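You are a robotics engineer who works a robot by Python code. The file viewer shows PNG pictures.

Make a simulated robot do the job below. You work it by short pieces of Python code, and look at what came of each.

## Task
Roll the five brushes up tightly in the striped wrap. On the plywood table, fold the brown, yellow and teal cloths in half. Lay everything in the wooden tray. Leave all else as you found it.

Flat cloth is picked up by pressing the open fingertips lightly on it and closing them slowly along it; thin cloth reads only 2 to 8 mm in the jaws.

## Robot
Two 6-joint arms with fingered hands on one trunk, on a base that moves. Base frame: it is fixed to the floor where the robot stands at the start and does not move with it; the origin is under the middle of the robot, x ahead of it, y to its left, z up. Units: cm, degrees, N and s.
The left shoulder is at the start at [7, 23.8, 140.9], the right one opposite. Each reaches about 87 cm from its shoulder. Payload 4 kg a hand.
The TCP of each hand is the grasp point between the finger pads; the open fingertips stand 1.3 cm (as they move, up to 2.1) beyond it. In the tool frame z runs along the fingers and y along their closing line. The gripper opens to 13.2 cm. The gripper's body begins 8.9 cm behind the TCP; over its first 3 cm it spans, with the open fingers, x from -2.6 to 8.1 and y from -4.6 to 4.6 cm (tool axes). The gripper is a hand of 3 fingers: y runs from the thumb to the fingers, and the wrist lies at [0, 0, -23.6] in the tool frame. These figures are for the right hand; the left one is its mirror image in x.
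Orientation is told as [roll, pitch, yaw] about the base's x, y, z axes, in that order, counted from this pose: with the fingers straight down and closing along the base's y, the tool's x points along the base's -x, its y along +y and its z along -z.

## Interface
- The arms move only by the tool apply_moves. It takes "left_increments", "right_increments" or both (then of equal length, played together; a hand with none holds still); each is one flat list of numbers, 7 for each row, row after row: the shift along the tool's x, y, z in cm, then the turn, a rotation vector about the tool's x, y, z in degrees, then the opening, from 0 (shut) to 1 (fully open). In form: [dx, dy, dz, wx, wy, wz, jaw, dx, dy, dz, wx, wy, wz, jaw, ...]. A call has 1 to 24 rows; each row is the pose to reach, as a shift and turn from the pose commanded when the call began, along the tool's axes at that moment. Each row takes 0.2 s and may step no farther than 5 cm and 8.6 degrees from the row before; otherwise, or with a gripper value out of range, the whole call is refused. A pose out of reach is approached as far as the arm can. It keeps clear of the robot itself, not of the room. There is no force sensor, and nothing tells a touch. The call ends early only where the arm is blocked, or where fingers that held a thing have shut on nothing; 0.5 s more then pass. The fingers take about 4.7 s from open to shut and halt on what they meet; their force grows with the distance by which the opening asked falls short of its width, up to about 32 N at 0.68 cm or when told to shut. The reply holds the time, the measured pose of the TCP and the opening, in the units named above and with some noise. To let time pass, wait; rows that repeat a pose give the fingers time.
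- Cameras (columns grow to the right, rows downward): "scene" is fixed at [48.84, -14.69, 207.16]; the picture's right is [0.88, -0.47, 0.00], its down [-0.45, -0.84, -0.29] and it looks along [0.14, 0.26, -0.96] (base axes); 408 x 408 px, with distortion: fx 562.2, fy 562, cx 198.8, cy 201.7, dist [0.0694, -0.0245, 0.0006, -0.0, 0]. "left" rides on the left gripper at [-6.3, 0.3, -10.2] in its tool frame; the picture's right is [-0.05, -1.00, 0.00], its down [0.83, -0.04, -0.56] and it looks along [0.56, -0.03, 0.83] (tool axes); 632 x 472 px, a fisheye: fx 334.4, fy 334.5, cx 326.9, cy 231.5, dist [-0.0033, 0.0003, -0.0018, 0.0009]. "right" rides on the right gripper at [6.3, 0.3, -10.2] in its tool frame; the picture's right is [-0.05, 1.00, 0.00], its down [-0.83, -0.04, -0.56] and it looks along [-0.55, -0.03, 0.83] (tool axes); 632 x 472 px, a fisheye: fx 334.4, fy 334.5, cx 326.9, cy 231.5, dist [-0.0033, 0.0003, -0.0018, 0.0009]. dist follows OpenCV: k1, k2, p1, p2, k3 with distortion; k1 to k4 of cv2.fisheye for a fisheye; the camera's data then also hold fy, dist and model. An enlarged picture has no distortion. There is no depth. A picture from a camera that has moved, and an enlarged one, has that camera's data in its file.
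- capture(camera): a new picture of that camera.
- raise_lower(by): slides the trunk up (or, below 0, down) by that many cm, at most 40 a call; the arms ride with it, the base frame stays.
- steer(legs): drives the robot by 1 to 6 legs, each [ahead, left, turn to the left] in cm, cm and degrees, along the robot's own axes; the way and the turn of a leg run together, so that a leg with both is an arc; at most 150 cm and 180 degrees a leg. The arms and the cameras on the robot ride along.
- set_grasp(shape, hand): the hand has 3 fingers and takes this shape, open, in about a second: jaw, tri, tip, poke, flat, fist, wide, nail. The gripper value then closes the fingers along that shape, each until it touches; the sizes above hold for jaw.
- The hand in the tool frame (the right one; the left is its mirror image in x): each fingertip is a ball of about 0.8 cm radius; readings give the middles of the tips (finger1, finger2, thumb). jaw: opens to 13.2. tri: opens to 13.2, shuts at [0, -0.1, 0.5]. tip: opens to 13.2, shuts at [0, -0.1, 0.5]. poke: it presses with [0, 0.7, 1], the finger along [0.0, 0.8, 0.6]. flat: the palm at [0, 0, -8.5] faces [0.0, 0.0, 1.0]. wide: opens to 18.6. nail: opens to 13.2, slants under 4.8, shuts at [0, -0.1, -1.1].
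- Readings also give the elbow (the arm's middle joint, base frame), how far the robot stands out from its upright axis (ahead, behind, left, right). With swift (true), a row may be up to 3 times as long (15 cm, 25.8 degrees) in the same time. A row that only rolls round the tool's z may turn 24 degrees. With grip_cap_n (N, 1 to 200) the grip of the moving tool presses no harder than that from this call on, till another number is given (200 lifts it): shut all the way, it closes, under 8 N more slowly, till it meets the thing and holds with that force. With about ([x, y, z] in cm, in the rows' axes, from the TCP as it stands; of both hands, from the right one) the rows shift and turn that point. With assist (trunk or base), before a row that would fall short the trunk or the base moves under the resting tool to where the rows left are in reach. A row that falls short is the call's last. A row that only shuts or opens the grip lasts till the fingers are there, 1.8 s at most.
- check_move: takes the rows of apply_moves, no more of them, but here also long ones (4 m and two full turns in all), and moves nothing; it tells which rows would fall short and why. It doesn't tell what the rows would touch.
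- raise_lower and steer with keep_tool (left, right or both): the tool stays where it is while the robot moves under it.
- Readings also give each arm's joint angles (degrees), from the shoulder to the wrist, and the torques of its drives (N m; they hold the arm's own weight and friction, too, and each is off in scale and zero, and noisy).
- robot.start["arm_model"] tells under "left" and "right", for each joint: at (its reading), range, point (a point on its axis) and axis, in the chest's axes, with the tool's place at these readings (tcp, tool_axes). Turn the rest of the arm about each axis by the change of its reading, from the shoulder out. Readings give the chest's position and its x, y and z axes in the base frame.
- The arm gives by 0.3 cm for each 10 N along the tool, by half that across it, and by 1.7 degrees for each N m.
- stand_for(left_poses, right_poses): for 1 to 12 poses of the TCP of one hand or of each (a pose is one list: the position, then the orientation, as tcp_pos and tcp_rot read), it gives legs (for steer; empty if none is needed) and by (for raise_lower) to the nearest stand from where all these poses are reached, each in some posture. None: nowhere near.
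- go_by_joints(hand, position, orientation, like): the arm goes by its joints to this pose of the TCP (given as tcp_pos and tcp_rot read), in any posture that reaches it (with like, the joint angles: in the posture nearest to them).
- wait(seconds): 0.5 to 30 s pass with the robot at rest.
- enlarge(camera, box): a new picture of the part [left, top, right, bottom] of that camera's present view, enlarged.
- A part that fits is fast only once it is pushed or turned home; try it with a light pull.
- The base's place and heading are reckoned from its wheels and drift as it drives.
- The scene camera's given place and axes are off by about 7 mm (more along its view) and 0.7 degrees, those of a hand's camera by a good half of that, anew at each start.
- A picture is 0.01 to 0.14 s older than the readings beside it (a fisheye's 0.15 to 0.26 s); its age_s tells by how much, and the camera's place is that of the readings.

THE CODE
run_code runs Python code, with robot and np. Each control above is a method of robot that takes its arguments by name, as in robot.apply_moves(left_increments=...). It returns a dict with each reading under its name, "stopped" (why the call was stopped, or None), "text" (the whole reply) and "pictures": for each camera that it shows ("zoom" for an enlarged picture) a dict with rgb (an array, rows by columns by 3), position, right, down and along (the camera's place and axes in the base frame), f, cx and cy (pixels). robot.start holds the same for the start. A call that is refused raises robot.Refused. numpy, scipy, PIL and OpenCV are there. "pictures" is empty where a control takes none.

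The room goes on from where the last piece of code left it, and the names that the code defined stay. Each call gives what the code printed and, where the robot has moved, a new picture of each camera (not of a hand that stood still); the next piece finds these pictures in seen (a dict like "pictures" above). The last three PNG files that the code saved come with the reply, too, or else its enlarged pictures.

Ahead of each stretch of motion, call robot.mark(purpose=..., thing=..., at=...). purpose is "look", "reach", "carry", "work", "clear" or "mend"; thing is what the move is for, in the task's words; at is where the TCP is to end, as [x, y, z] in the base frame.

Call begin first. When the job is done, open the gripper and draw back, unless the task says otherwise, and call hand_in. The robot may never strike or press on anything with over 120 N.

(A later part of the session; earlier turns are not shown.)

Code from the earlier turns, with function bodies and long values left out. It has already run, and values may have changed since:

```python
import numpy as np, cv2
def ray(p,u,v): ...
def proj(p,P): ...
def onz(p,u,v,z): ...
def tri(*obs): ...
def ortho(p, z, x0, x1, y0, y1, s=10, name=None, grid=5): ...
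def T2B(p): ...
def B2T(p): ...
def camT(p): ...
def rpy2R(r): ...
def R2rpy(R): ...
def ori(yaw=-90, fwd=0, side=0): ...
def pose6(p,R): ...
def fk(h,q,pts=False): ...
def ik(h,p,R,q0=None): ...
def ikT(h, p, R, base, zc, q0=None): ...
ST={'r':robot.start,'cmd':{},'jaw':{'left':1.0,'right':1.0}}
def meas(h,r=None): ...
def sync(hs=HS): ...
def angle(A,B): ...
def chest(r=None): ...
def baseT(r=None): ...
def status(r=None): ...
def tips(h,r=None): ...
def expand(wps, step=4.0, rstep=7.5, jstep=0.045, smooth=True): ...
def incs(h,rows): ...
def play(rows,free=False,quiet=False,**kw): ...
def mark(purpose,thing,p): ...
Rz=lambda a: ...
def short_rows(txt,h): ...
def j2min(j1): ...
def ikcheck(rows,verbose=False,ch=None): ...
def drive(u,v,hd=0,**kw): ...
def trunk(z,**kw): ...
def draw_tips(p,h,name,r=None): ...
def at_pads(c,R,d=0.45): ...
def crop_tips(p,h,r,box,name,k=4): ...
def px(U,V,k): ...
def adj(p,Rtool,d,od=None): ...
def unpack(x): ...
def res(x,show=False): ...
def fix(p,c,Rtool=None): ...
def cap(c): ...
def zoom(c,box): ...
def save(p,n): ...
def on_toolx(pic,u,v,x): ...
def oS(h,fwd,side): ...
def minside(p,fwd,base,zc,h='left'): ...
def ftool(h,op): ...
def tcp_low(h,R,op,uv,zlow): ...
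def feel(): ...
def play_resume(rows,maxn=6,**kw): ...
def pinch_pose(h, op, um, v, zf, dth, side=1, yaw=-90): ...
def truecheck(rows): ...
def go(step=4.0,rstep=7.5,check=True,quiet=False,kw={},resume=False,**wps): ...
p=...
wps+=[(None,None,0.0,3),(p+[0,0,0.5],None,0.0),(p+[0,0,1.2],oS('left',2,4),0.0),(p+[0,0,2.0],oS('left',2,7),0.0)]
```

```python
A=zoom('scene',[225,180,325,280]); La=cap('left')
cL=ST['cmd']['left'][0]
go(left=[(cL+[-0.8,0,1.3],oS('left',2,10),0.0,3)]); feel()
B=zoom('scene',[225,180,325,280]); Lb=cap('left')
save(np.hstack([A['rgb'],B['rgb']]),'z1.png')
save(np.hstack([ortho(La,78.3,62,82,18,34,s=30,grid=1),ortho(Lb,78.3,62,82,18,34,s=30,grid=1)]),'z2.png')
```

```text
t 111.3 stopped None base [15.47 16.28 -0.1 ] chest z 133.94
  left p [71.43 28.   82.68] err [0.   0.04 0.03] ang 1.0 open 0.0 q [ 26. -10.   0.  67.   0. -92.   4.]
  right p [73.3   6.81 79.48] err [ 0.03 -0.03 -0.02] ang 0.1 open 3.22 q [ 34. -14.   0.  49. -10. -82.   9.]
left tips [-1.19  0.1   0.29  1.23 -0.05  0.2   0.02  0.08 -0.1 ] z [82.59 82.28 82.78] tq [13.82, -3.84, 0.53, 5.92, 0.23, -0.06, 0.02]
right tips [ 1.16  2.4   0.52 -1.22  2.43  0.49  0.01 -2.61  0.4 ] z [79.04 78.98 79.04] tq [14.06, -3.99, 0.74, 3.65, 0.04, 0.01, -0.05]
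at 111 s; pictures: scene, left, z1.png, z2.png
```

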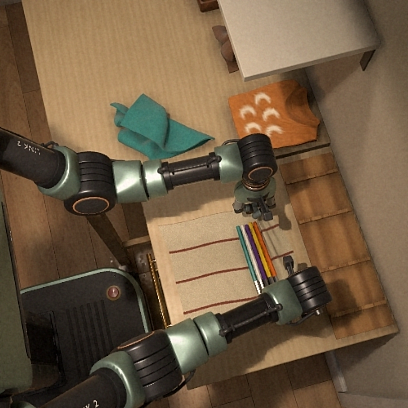

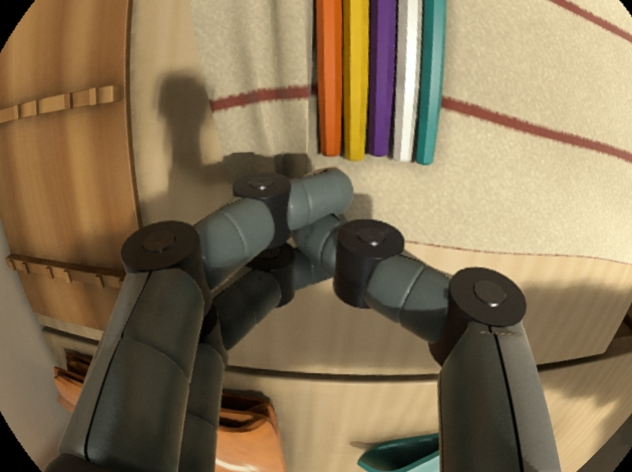

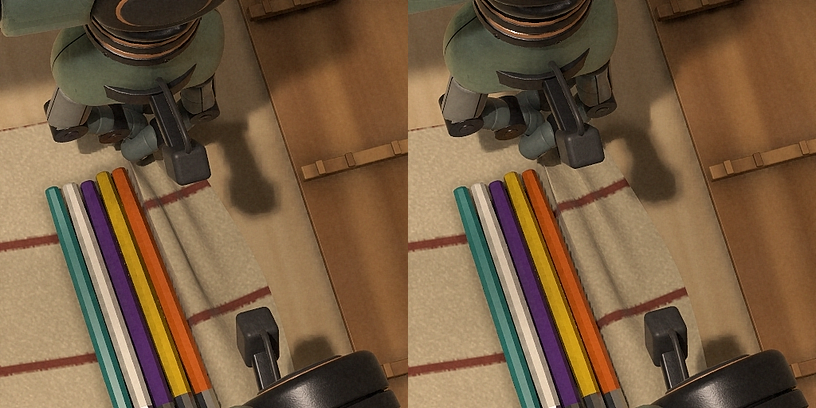

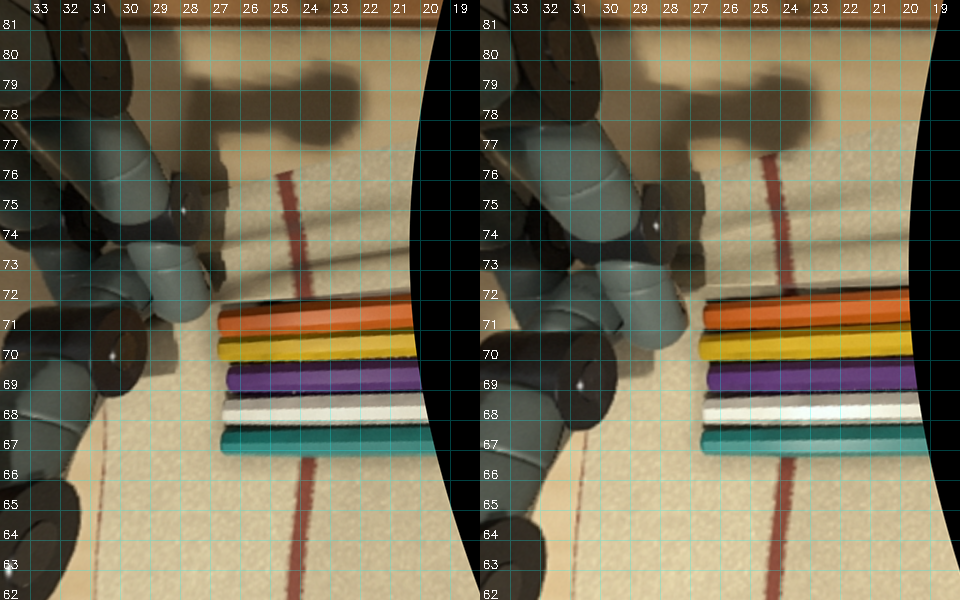

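```python
wps=[]
for op,um in ((3.3,73.25),(2.4,73.15),(1.5,73.05),(0.7,73.0),(0.0,73.0)):
    p,R=pinch_pose('right',op,um,6.85,78.8,-0.03,2.5); wps.append((p,oS('right',1,2.5),op,2))
wps+=[(None,None,0.0,3)]
go(right=wps,resume=True,kw=dict(grip_cap_n=8)); feel()
a=zoom('right',[230,110,450,330])
go(right=[(p+[0,0,0.6],oS('right',1,3.5),0.0),(p+[0,0,1.7],oS('right',1,7),0.0,2)],resume=True); feel()
b=zoom('right',[230,110,450,330]); save(np.hstack([a['rgb'],b['rgb']]),'z1.png')
```

```text
STOPPED stopped in row 1 (left hand): the held thing left the tool; the commanded pose is now the measured one
t 114.4 stopped stopped in row 1 (left hand): the held thing left the tool; the commanded pose is now the measured one base [15.47 16.28 -0.1 ] chest z 133.94
  left p [71.48 28.01 82.66] err [0.05 0.05 0.01] ang 1.0 open 0.0 q [ 26. -10.   0.  67.   0. -92.   4.]
  right p [73.3   6.79 79.47] err [ 0.27 -0.04  0.19] ang 0.4 open 3.24 q [ 34. -14.   0.  49. -10. -82.   8.]
t 118.0 stopped None base [15.47 16.28 -0.1 ] chest z 133.94
  left p [71.45 28.02 82.67] err [0.02 0.05 0.02] ang 1.0 open 0.0 q [ 26. -10.   0.  67.   0. -92.   4.]
  right p [73.12  6.84 79.31] err [0.09 0.01 0.03] ang 0.3 open 0.36 q [ 33. -14.   0.  50. -10. -82.   8.]
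left tips [-1.2   0.31  0.57  1.23  0.28  0.54  0.   -0.74  0.36] z [82.31 81.94 82.3 ] tq [14.01, -4.16, 0.62, 5.9, 0.11, -0.02, -0.01]
right tips [ 1.13  0.57  0.45 -1.22  0.65  0.39 -0.03 -0.76  0.2 ] z [78.91 78.88 79.1 ] tq [14.02, -4.19, 0.57, 3.88, -0.02, -0.01, -0.02]
t 119.0 stopped None base [15.47 16.28 -0.1 ] chest z 133.94
  left p [71.46 28.   82.67] err [0.03 0.03 0.02] ang 1.0 open 0.0 q [ 26. -10.   0.  67.   0. -92.   4.]
  right p [73.04  6.84 80.95] err [ 0.01  0.01 -0.03] ang 0.3 open 0.36 q [ 31. -12.   0.  56.  -4. -86.   6.]
left tips [-1.2   0.31  0.57  1.23  0.28  0.54  0.   -0.74  0.36] z [82.31 81.94 82.3 ] tq [13.39, -4.99, 0.24, 6.07, 0.1, -0.11, 0.06]
right tips [ 1.13  0.57  0.45 -1.28  0.59  0.46  0.   -0.61  0.24] z [80.65 80.35 80.7 ] tq [14.93, -4.24, 0.48, 4.77, 0.17, 0.14, -0.01]
at 119 s; pictures: scene, right, z1.png
```

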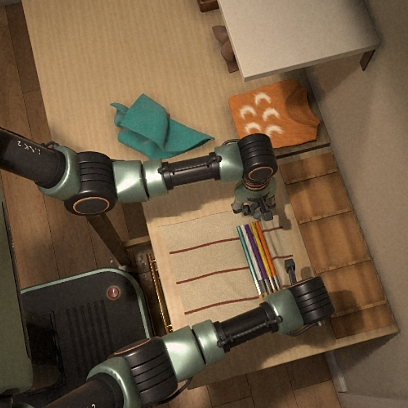

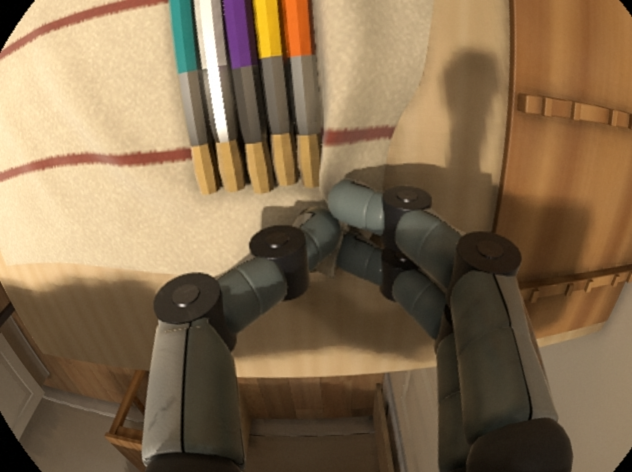

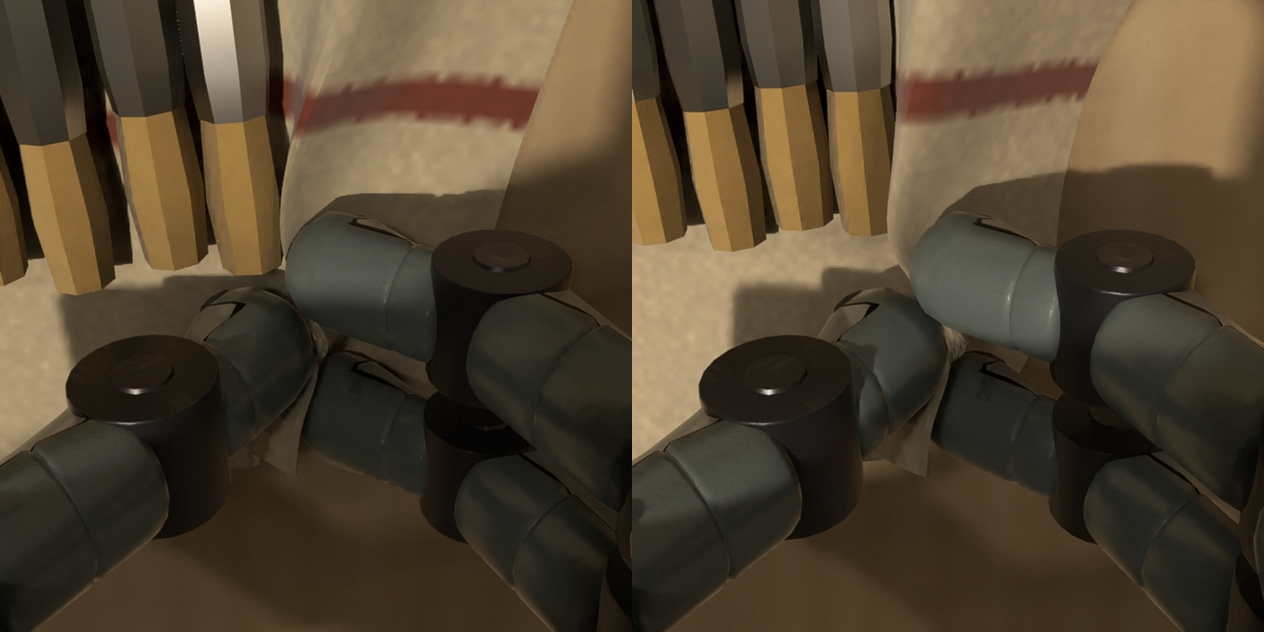

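```python
RL=oS('left',1,2)
pL=tcp_low('left',RL,5.0,(73.2,27.9),80.1)
mark('mend','striped wrap',pL-[0,0,1.2])
go(left=[(pL+[-0.7,0,1.2],oS('left',1,6),3.0,5),(pL,oS('left',1,3),5.0,4)],resume=True); feel()
Lp=cap('left')
ortho(Lp,78.3,64,84,16,35,s=36,grid=1,name='o1.png'); save(zoom('left',[170,100,420,330]),'z1.png')
```

```text
t 121.3 stopped None base [15.47 16.28 -0.1 ] chest z 133.94
  left p [73.28 28.   80.65] err [0.03 0.08 0.03] ang 1.1 open 4.92 q [ 33. -12.   0.  53.  -8. -86.   7.]
  right p [73.05  6.88 80.93] err [ 0.02  0.05 -0.05] ang 0.3 open 0.36 q [ 31. -12.   0.  56.  -4. -86.   6.]
left tips [-1.22  3.27  0.49  1.2   3.25  0.43 -0.04 -3.44  0.38] z [80.21 80.17 80.27] tq [14.36, -4.58, 0.37, 5.93, 0.0, -0.2, 0.01]
right tips [ 1.13  0.57  0.45 -1.28  0.59  0.46  0.   -0.61  0.24] z [80.63 80.33 80.68] tq [14.77, -3.81, 0.58, 5.06, 0.1, 0.0, -0.01]
at 121 s; pictures: scene, left, o1.png, z1.png
```

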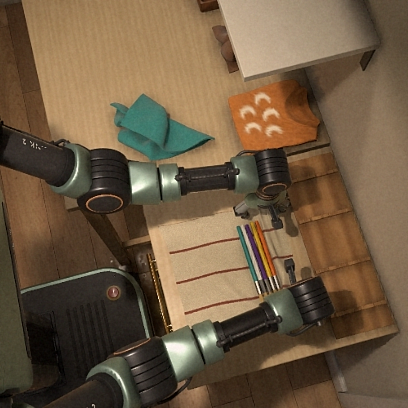

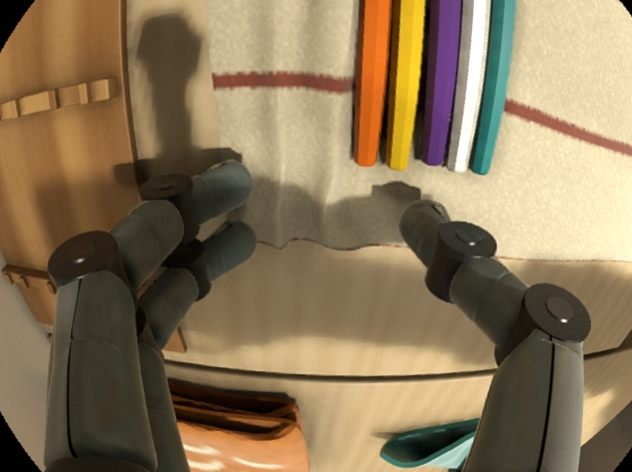

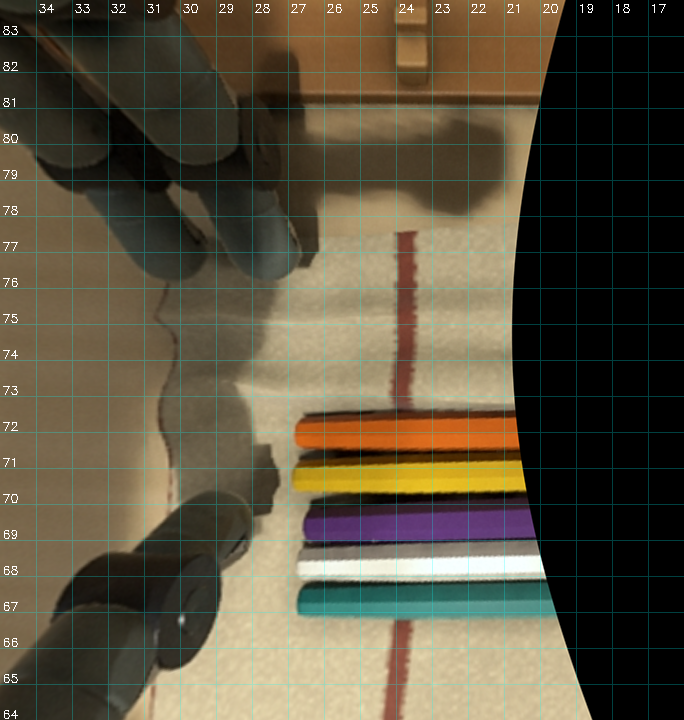

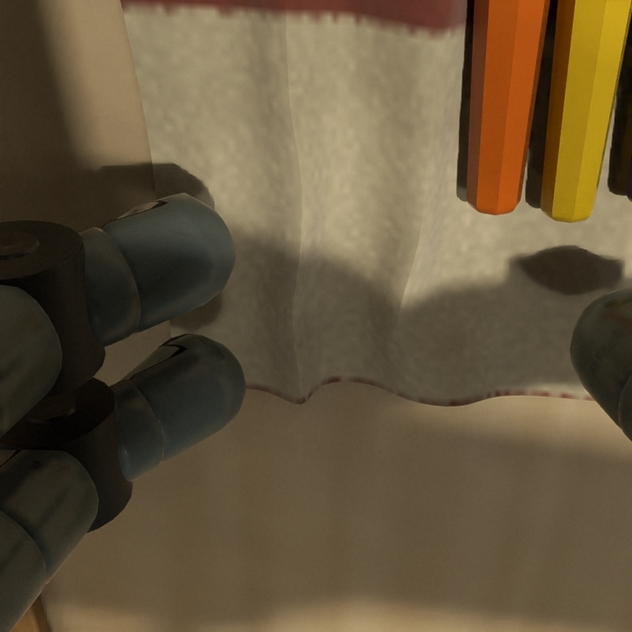

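```python
wps=[]
RL=oS('left',1,2)
p,R=pinch_pose('left',4.8,73.5,27.9,79.3,-0.03,2); wps.append((p,RL,4.8,2))
for op,um in ((4.8,73.5),(4.0,73.4),(3.2,73.3),(2.4,73.2),(1.5,73.1),(0.7,73.0),(0.0,73.0)):
    p,R=pinch_pose('left',op,um,27.9,78.84,-0.03,2); wps.append((p,RL,op,2))
wps+=[(None,None,0.0,3)]
mark('work','striped wrap',p)
go(left=wps,resume=True,kw=dict(grip_cap_n=8)); feel()
a=zoom('left',[220,100,440,330])
go(left=[(p+[0,0,0.6],oS('left',1,3.5),0.0),(p+[0,0,1.7],oS('left',1,7),0.0,2)],resume=True); feel()
b=zoom('left',[220,100,440,330]); save(np.hstack([a['rgb'],b['rgb']]),'z1.png')
```

```text
t 126.8 stopped None base [15.47 16.28 -0.1 ] chest z 133.94
  left p [73.04 27.96 79.33] err [0.01 0.04 0.01] ang 1.0 open 0.5 q [ 33. -12.   0.  51.  -9. -84.   8.]
  right p [73.03  6.88 80.93] err [ 0.    0.05 -0.05] ang 0.3 open 0.36 q [ 31. -12.   0.  56.  -4. -86.   6.]
left tips [-1.19  0.71  0.41  1.18  0.7   0.26 -0.01 -0.57  0.15] z [78.95 79.04 79.18] tq [14.5, -3.54, 0.13, 4.96, -0.07, -0.06, 0.07]
right tips [ 1.13  0.57  0.45 -1.28  0.59  0.46  0.   -0.61  0.24] z [80.63 80.33 80.68] tq [15.33, -4.19, 0.58, 4.63, 0.13, 0.04, -0.02]
t 128.3 stopped None base [15.47 16.28 -0.1 ] chest z 133.94
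  left p [73.05 27.94 81.01] err [ 0.02  0.02 -0.01] ang 0.9 open 0.5 q [ 31. -11.   0.  56.  -2. -87.   6.]
  right p [73.04  6.88 80.93] err [ 0.01  0.05 -0.05] ang 0.3 open 0.36 q [ 31. -12.   0.  56.  -4. -86.   6.]
left tips [-1.18  0.6   0.44  1.18  0.7   0.26  0.01 -0.6   0.12] z [80.71 80.62 80.89] tq [14.76, -5.0, 0.17, 5.75, 0.03, -0.17, 0.05]
right tips [ 1.13  0.57  0.45 -1.28  0.59  0.46  0.   -0.61  0.24] z [80.63 80.33 80.68] tq [15.07, -4.44, 1.02, 4.85, 0.07, 0.06, -0.02]
at 128 s; pictures: scene, left, z1.png
```

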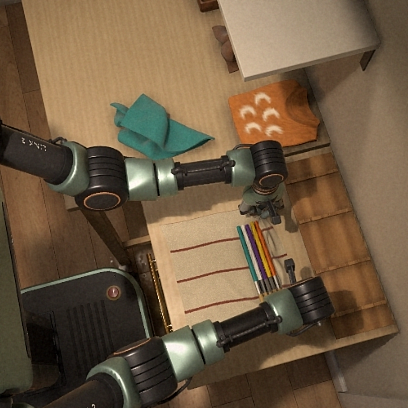

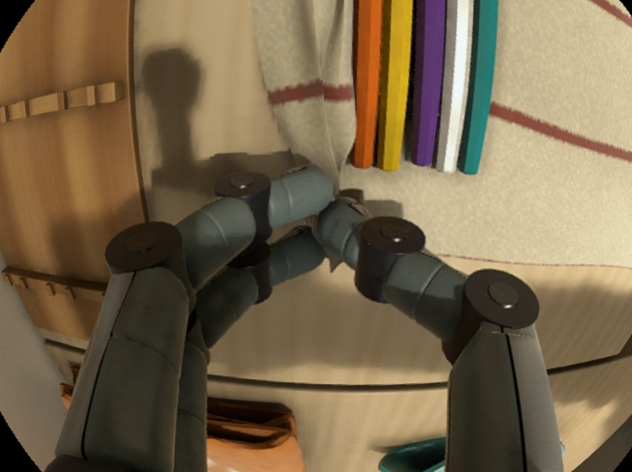

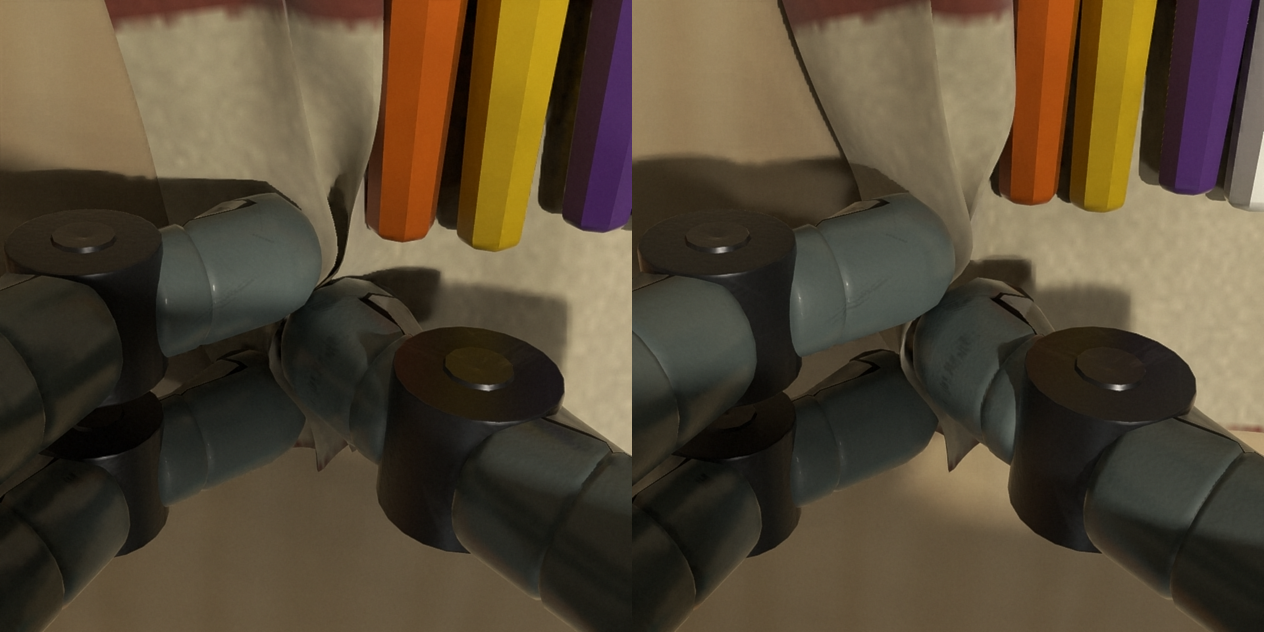

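```python
sync()
vL,vR=27.95,6.85
def both(u,z,fwd,side,op=None,n=2,vl=None,vr=None):
    return ([u,vL if vl is None else vl,z],oS('left',fwd,side),op,n),([u,vR if vr is None else vr,z],oS('right',fwd,side+2),op,n)
def go2(W,**k): go(left=[w[0] for w in W],right=[w[1] for w in W],**k)
mark('work','striped wrap',[69.5,vL,83])
go2([both(72.3,82.1,4,11),both(71.0,82.9,8,15),both(69.5,83.1,12,18)]); feel()
save(zoom('scene',[215,185,335,325]),'z3.png')
```

```text
t 130.7 stopped None base [15.47 16.28 -0.1 ] chest z 133.94
  left p [69.48 28.03 83.13] err [-0.02  0.08  0.03] ang 0.5 open 0.17 q [ 14.  -8.   0.  84.  10. -86.  -0.]
  right p [69.52  6.85 83.13] err [0.02 0.   0.03] ang 0.3 open 0.36 q [ 14.  -9.   0.  83.  11. -85.  -1.]
left tips [-1.18  0.6   0.44  1.19  0.61  0.43 -0.01 -0.49  0.23] z [83.19 82.5  82.82] tq [10.84, -4.36, 0.54, 6.77, 0.22, 0.1, 0.03]
right tips [ 1.13  0.57  0.45 -1.28  0.59  0.46  0.   -0.61  0.24] z [83.21 82.4  82.79] tq [11.58, -3.58, 0.75, 4.94, 0.26, 0.18, -0.06]
at 131 s; pictures: scene, right, left, z3.png
```

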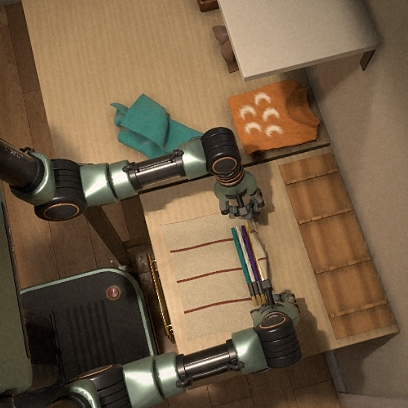

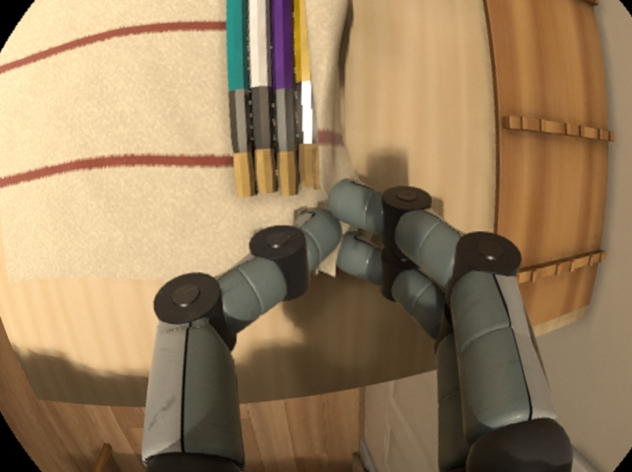

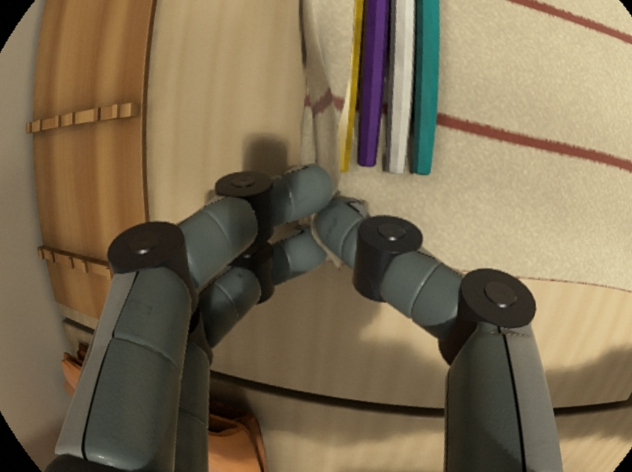

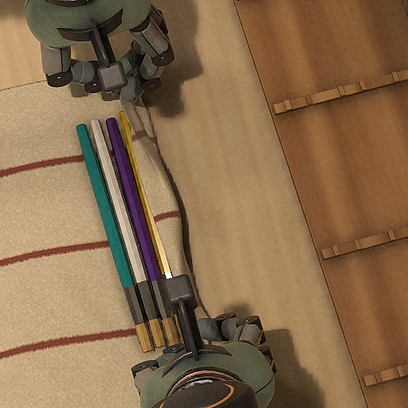

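```python
mark('work','striped wrap',[65.5,vL,82.3])
go2([both(68.0,83.0,16,19),both(66.5,82.7,20,20),both(65.3,82.2,24,21)]); feel()
S=zoom('scene',[205,190,315,320]); ortho(S,79.3,54,78,0,35,s=24,name='o3.png',grid=2)
save(zoom('left',[230,30,470,300]),'z1.png'); save(zoom('right',[190,30,430,300]),'z2.png')
```

```text
t 132.6 stopped None base [15.47 16.28 -0.1 ] chest z 133.94
  left p [65.23 27.97 82.22] err [-0.07  0.02  0.02] ang 0.2 open 0.19 q [ -2.  -7.   0.  98.  15. -74.  -8.]
  right p [65.3   6.81 82.28] err [ 0.   -0.04  0.08] ang 0.5 open 0.36 q [ -1.  -9.   0.  97.  16. -74.  -8.]
left tips [-1.18  0.6   0.44  1.14  0.57  0.42 -0.01 -0.49  0.23] z [82.47 81.72 81.83] tq [7.17, -3.28, 0.51, 6.76, 0.33, 0.18, 0.06]
right tips [ 1.13  0.57  0.45 -1.28  0.59  0.46  0.   -0.61  0.24] z [82.53 81.67 81.83] tq [7.98, -2.67, 0.6, 4.8, 0.3, 0.19, -0.03]
at 133 s; pictures: scene, right, left, o3.png, z1.png, z2.png
```

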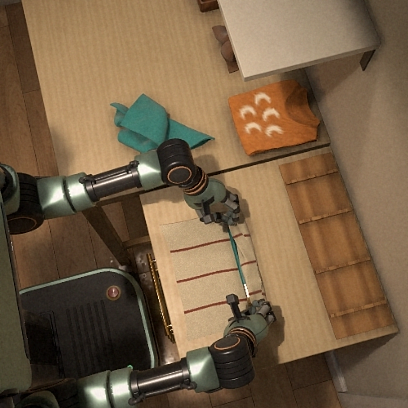

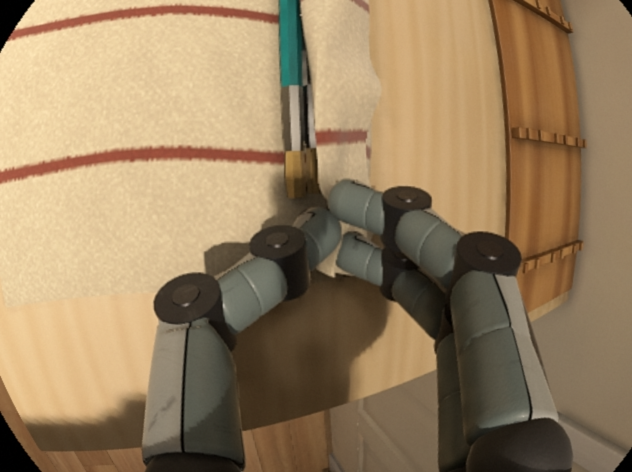

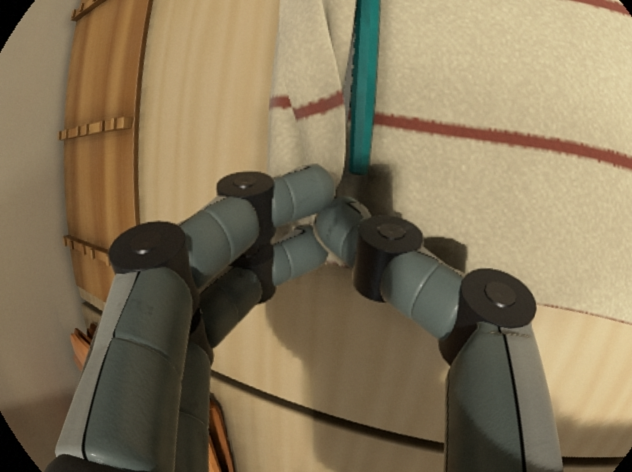

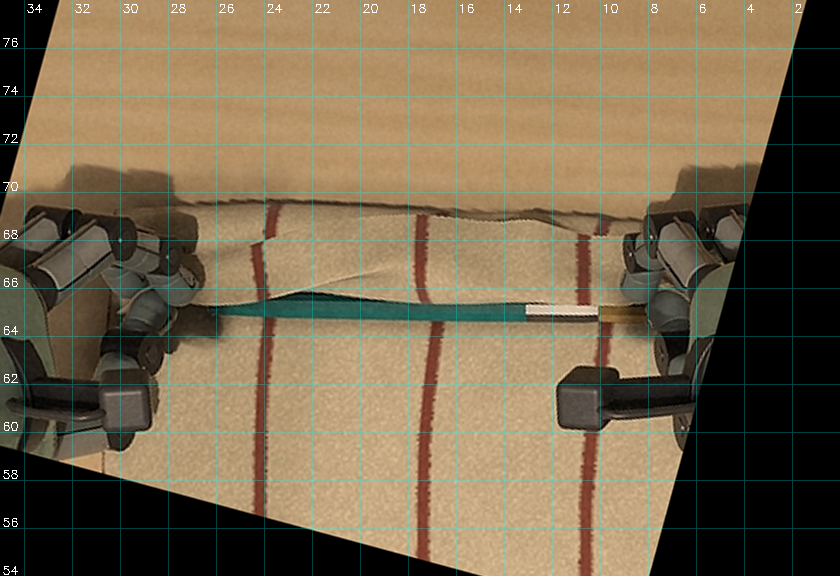

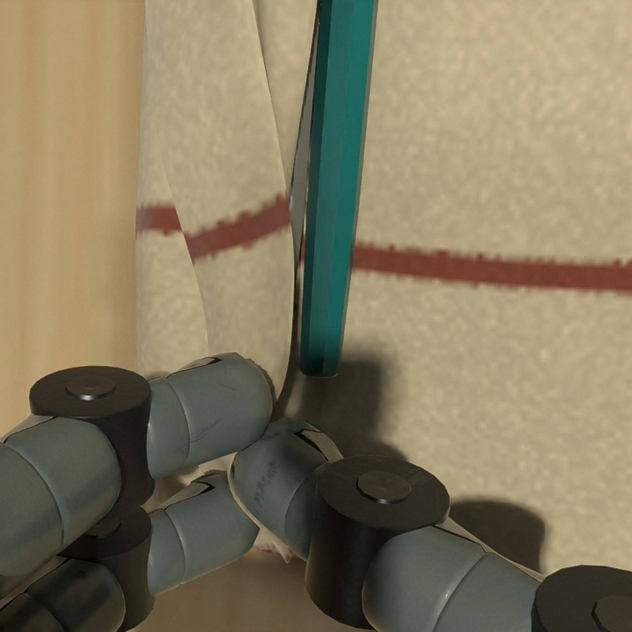

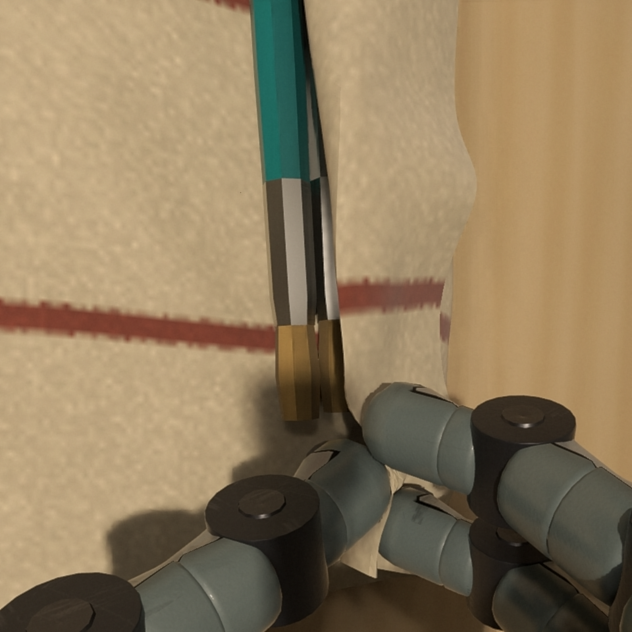

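```python
mark('work','striped wrap',[63.3,vL,80])
go2([both(64.2,81.5,27,21,vl=28.05,vr=6.75),both(63.3,80.6,29,21,vl=28.15,vr=6.65),both(63.1,79.95,30,21,vl=28.2,vr=6.6)]); feel()
S=zoom('scene',[205,190,315,320]); ortho(S,79.3,54,78,0,35,s=24,name='o3.png',grid=2)
save(zoom('left',[210,30,450,300]),'z1.png'); save(zoom('right',[210,30,450,300]),'z2.png')
```

```text
t 135.4 stopped None base [15.47 16.28 -0.1 ] chest z 133.94
  left p [63.11 28.24 79.98] err [0.01 0.04 0.03] ang 0.4 open 0.17 q [ -9.  -7.   0.  99.  17. -63. -13.]
  right p [63.09  6.56 80.01] err [-0.01 -0.04  0.06] ang 0.3 open 0.34 q [ -9.  -9.   0.  98.  18. -63. -14.]
left tips [-1.15  0.51  0.38  1.14  0.57  0.42 -0.01 -0.49  0.23] z [80.28 79.57 79.55] tq [6.4, -2.8, 0.17, 6.35, 0.32, 0.14, 0.07]
right tips [ 1.13  0.57  0.45 -1.28  0.59  0.46  0.   -0.61  0.24] z [80.31 79.5  79.52] tq [5.13, -3.08, 0.81, 5.55, 0.26, 0.28, -0.03]
at 136 s; pictures: scene, right, left, o3.png, z1.png, z2.png
```

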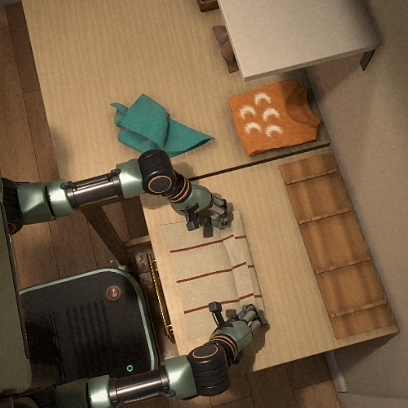

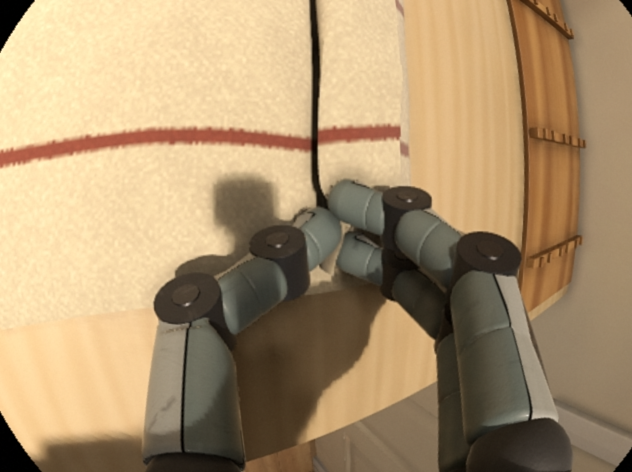

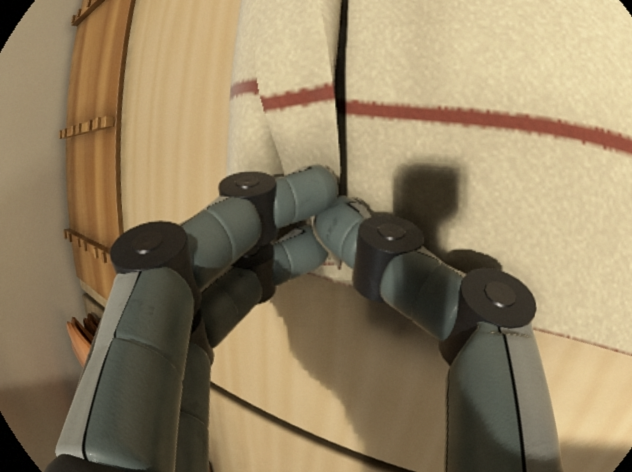

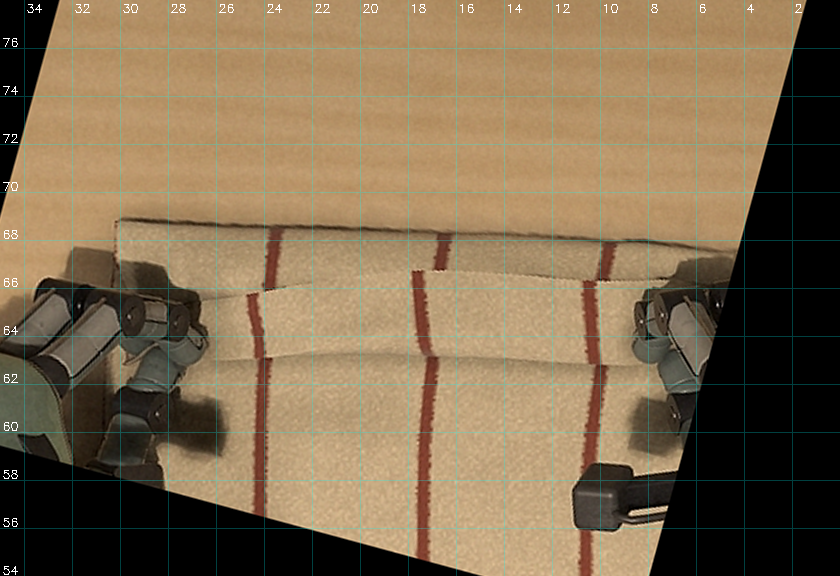

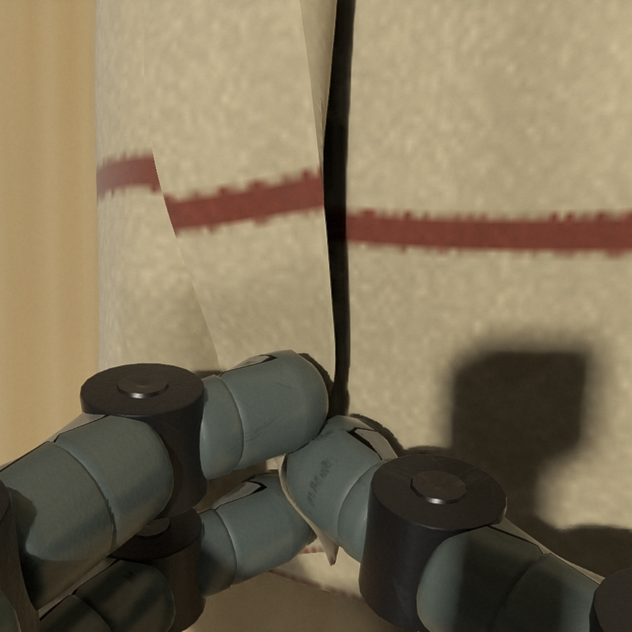

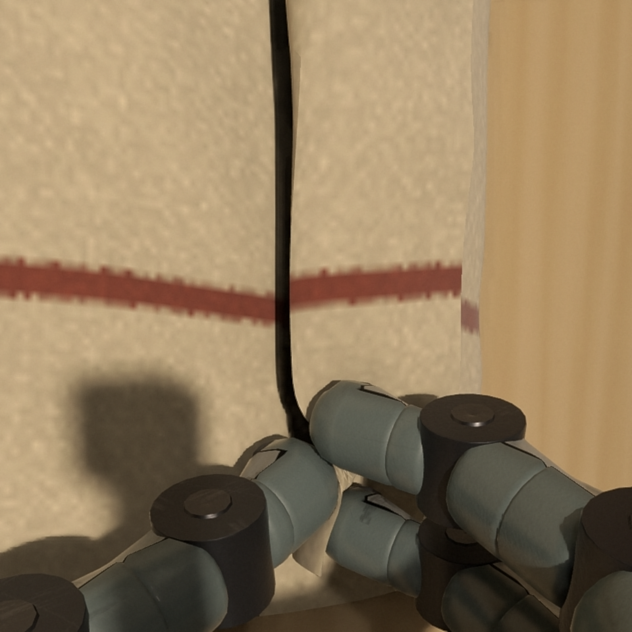

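```python
def gam(p,g=0.45): return np.clip((p['rgb']/255.)**g*255,0,255).astype(np.uint8)
a=zoom('left',[290,60,400,200]); b=zoom('right',[260,90,370,220])
save(np.hstack([gam(a),gam(b)]),'z1.png')
Lp=cap('left');Rp=cap('right'); S=zoom('scene',[222,210,282,315])
save(S,'z2.png')
print(Lp['position'],Rp['position'])
ZL=zoom('left',[210,30,450,300]); ZR=zoom('right',[210,30,450,300])
So=zoom('scene',[205,190,315,320])
def sv(u,v,z=79.3): return (So,*proj(So,[u,v,z])[0])
print('L hem edge',tri((ZL,172,217),sv(65.8,24.45)),'L apex',tri((ZL,323,190),sv(63.1,24.2)),'L far',tri((ZL,97,183),sv(68.55,23.5)))
print('R hem edge',tri((ZR,461,279),sv(66.3,10.5)),'R apex',tri((ZR,290,295),sv(62.85,10.3)))
print('base stripe at slit',onz(ZL,346,227,78.33),onz(ZR,277,308,78.33))
```

```text
[58.03 26.08 89.37] [57.05  8.86 90.72]
L hem edge (array([65.69, 24.25, 80.27]), [0.02, 0.02]) L apex (array([63.  , 24.  , 80.14]), [0.02, 0.02]) L far (array([68.51, 23.43, 79.23]), [0.09, 0.09])
R hem edge (array([66.16, 10.3 , 80.43]), [0.07, 0.07]) R apex (array([62.81, 10.14, 79.69]), [0.12, 0.12])
base stripe at slit [63.47 24.21 78.33] [63.2   9.9  78.33]
at 141 s; pictures: z1.png, z2.png
```

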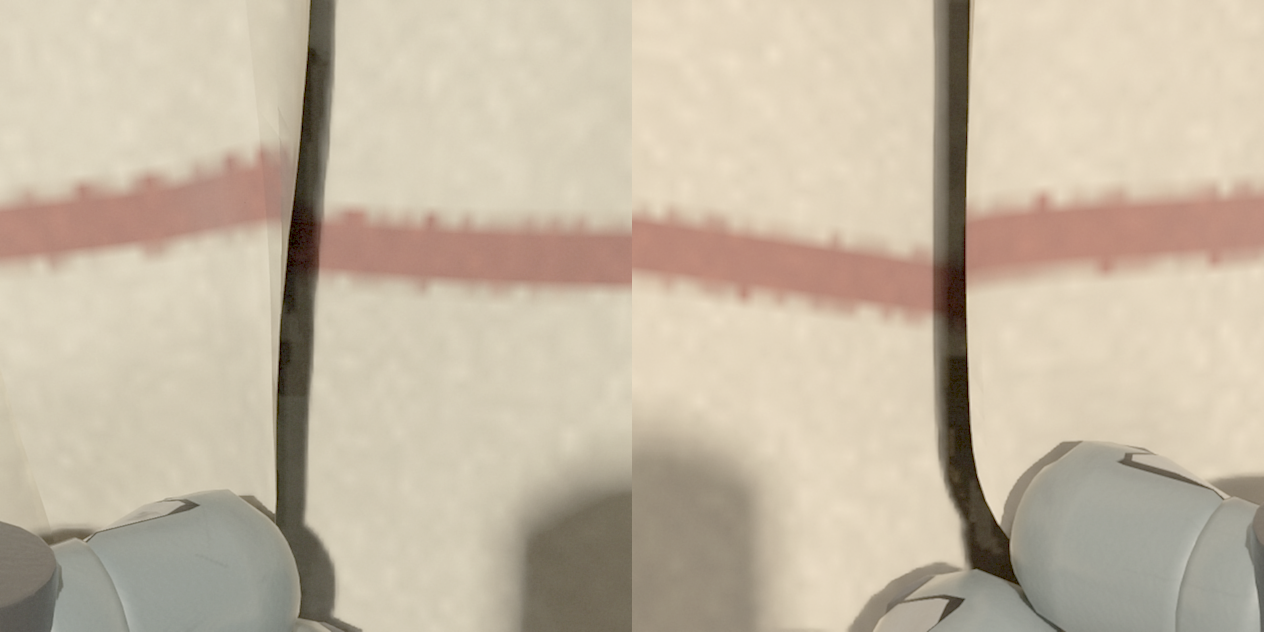

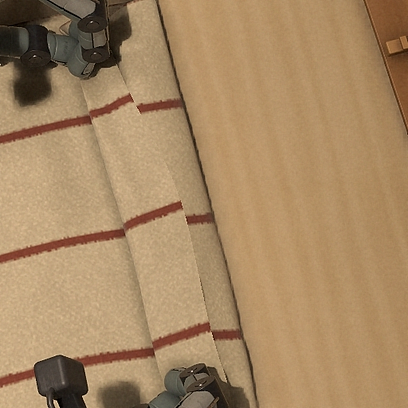

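```python
go2([both(62.2,79.75,30,21,vl=28.25,vr=6.55),both(61.5,79.55,30,21,vl=28.3,vr=6.5)]); feel()
S=zoom('scene',[205,190,315,320]); ortho(S,79.3,54,78,0,35,s=24,name='o3.png',grid=2)
for zc in (134,138,142):
    for p,f in (([65,22.8,79.7],-10),([65,22.8,79.7],0),([64,22.8,80.5],30),([63,22.8,81],60),([63,22.8,81],75)):
        print(zc,p,f,minside(p,f,(15.47,16.28,0),zc),minside([p[0],11.8,p[2]],f,(15.47,16.28,0),zc,'right'))
```

```text
t 142.9 stopped None base [15.47 16.28 -0.1 ] chest z 133.94
  left p [61.52 28.3  79.57] err [0.02 0.   0.02] ang 0.4 open 0.0 q [-12.  -7.   0. 101.  17. -62. -13.]
  right p [61.45  6.5  79.66] err [-0.05 -0.    0.11] ang 0.3 open 0.07 q [-12.  -9.   0. 100.  18. -62. -15.]
left tips [-1.19  0.3   0.22  1.14  0.57  0.42  0.06 -0.4   0.22] z [79.9  79.16 79.17] tq [4.74, -3.7, 0.15, 6.53, 0.28, 0.24, 0.08]
right tips [ 1.13  0.57  0.45 -1.28  0.59  0.46  0.   -0.61  0.24] z [79.96 79.15 79.17] tq [5.41, -2.27, 0.82, 4.97, 0.34, 0.2, 0.0]
134 [65, 22.8, 79.7] -10 (22, array([ 23., -10.,   0.,  63.,  14., -94.,   7.])) (28, array([ 23., -10.,   0.,  61.,  20., -92.,   6.]))
134 [65, 22.8, 79.7] 0 (26, array([ 15.,  -9.,   0.,  74.,  17., -88.,   2.])) (32, array([ 15.,  -9.,   0.,  72.,  24., -86.,   1.]))
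134 [64, 22.8, 80.5] 30 (30, array([ -6.,  -9.,   0.,  94.,  25., -63., -18.])) (36, array([ -4.,  -9.,   0.,  90.,  32., -63., -22.]))
134 [63, 22.8, 81] 60 (30, array([-18.,  -9.,   0.,  91.,  59., -33., -64.])) (36, array([-15.,  -9.,   0.,  88.,  64., -38., -69.]))
134 [63, 22.8, 81] 75 (28, array([ -18.,   -9.,    0.,   81.,  102.,  -29., -114.])) (34, array([ -15.,   -9.,    0.,   79.,   98.,  -34., -110.]))
138 [65, 22.8, 79.7] -10 (18, array([ 26., -11.,   0.,  52.,   9., -87.,   6.])) (24, array([ 26., -10.,   0.,  50.,  16., -84.,   5.]))
138 [65, 22.8, 79.7] 0 (24, array([ 16.,  -9.,   0.,  65.,  15., -81.,   0.])) (30, array([ 17.,  -9.,   0.,  63.,  22., -79.,  -2.]))
138 [64, 22.8, 80.5] 30 (28, array([ -5.,  -9.,   0.,  86.,  25., -56., -20.])) (34, array([ -3.,  -9.,   0.,  82.,  32., -56., -25.]))
138 [63, 22.8, 81] 60 (28, array([-15.,  -9.,   0.,  81.,  69., -27., -76.])) (34, array([-13.,  -8.,   0.,  78.,  73., -33., -79.]))
138 [63, 22.8, 81] 75 (26, array([ -14.,   -9.,    0.,   69.,  119.,  -29., -132.])) (30, array([ -12.,   -9.,    0.,   67.,  114.,  -32., -128.]))
142 [65, 22.8, 79.7] -10 (10, array([ 32., -13.,   0.,  35.,   1., -76.,   8.])) (14, array([ 33., -13.,   0.,  33.,   4., -74.,   8.]))
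142 [65, 22.8, 79.7] 0 (22, array([ 19.,  -9.,   0.,  54.,  14., -73.,  -1.])) (28, array([ 20.,  -9.,   0.,  51.,  21., -71.,  -4.]))
142 [64, 22.8, 80.5] 30 (26, array([ -3.,  -9.,   0.,  77.,  24., -49., -22.])) (32, array([ -1.,  -9.,   0.,  73.,  33., -49., -28.]))
142 [63, 22.8, 81] 60 (26, array([-11.,  -9.,   0.,  70.,  84., -23., -93.])) (30, array([-10.,  -9.,   0.,  67.,  85., -27., -94.]))
142 [63, 22.8, 81] 75 (22, array([  -8.,   -9.,    0.,   54.,  138.,  -32., -153.])) (28, array([  -6.,   -9.,    0.,   52.,  130.,  -35., -146.]))
at 143 s; pictures: scene, right, left, o3.png
```

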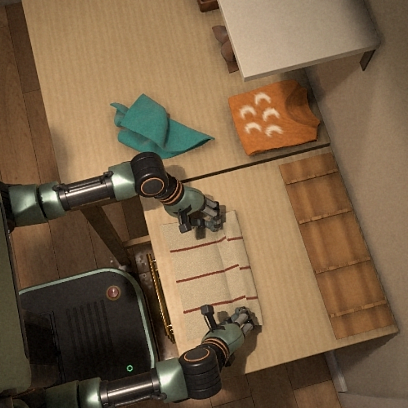

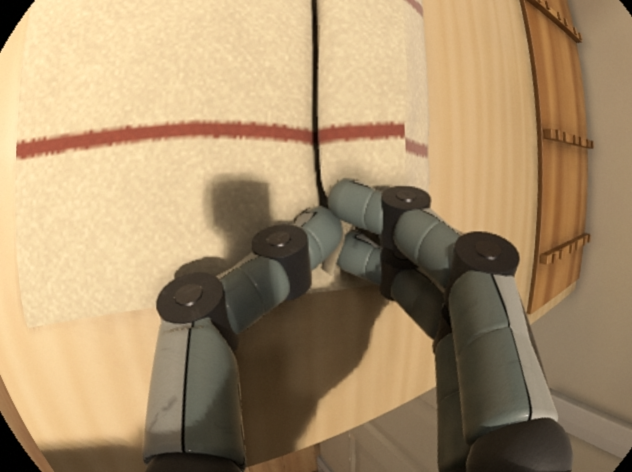

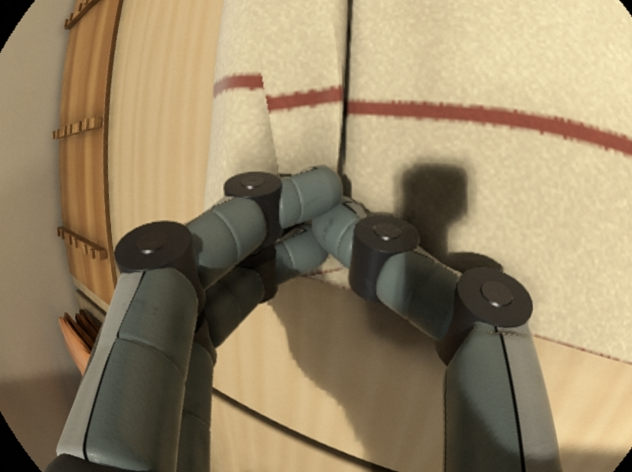

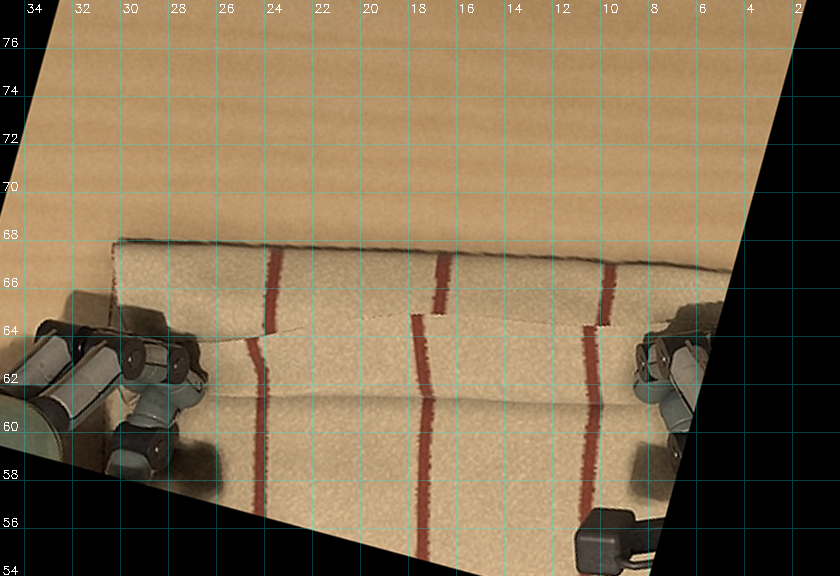

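```python
mark('clear','striped wrap',[61,28.3,82])
go2([both(61.1,79.85,29,21,op=1.2,vl=28.3,vr=6.5),both(60.9,81.0,27,21,op=1.8,vl=28.3,vr=6.5,n=2)],quiet=True)
mark('reach','striped wrap',[64.3,24,80])
trunk(139)
SL,SR=25,29; vL,vR=24.2,10.3
def G(h,u,z,fwd,v=None):
    R=oS(h,fwd,SL if h=='left' else SR)
    return np.array([u,(vL if h=='left' else vR) if v is None else v,z])-0.45*R[:,2],R
def gg(u,z,fwd,op=None,n=2,du=0.0):
    return (*G('left',u+du,z,fwd),op,n),(*G('right',u-du,z,fwd),op,n)
go2([gg(64.3,82.6,6,6.4,9,0.2)]); feel()
S=zoom('scene',[205,190,315,320]); ortho(S,79.3,54,78,0,35,s=24,name='o3.png',grid=2)
```

```text
t 145.4 stopped None base [15.47 16.28 -0.1 ] chest z 139.01
  left p [60.91 28.35 86.  ] err [0. 0. 0.] ang 0.0 open 1.75 q [-11.  -8.   0. 104.  16. -68. -11.]
  right p [60.94  6.44 86.12] err [0. 0. 0.] ang 0.0 open 1.8 q [-11.  -9.   0. 103.  17. -68. -12.]
t 147.8 stopped None base [15.47 16.28 -0.1 ] chest z 139.01
  left p [64.42 24.37 83.12] err [-0.04 -0.02  0.11] ang 0.3 open 6.29 q [  9.  -8.   0.  79.  17. -82.  -1.]
  right p [63.93 10.14 83.03] err [-0.13  0.05  0.04] ang 0.2 open 6.31 q [  9.  -8.   0.  79.  21. -81.  -3.]
left tips [-1.21  3.91  0.55  1.18  3.87  0.47 -0.01 -4.08  0.38] z [83.54 82.6  82.36] tq [9.5, -4.41, 0.6, 5.78, 0.38, 0.11, 0.04]
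right tips [ 1.21  3.84  0.56 -1.2   4.01  0.45  0.   -4.17  0.43] z [83.53 82.49 82.21] tq [9.68, -3.68, 0.7, 5.1, 0.3, 0.14, -0.05]
at 148 s; pictures: scene, right, left, o3.png
```

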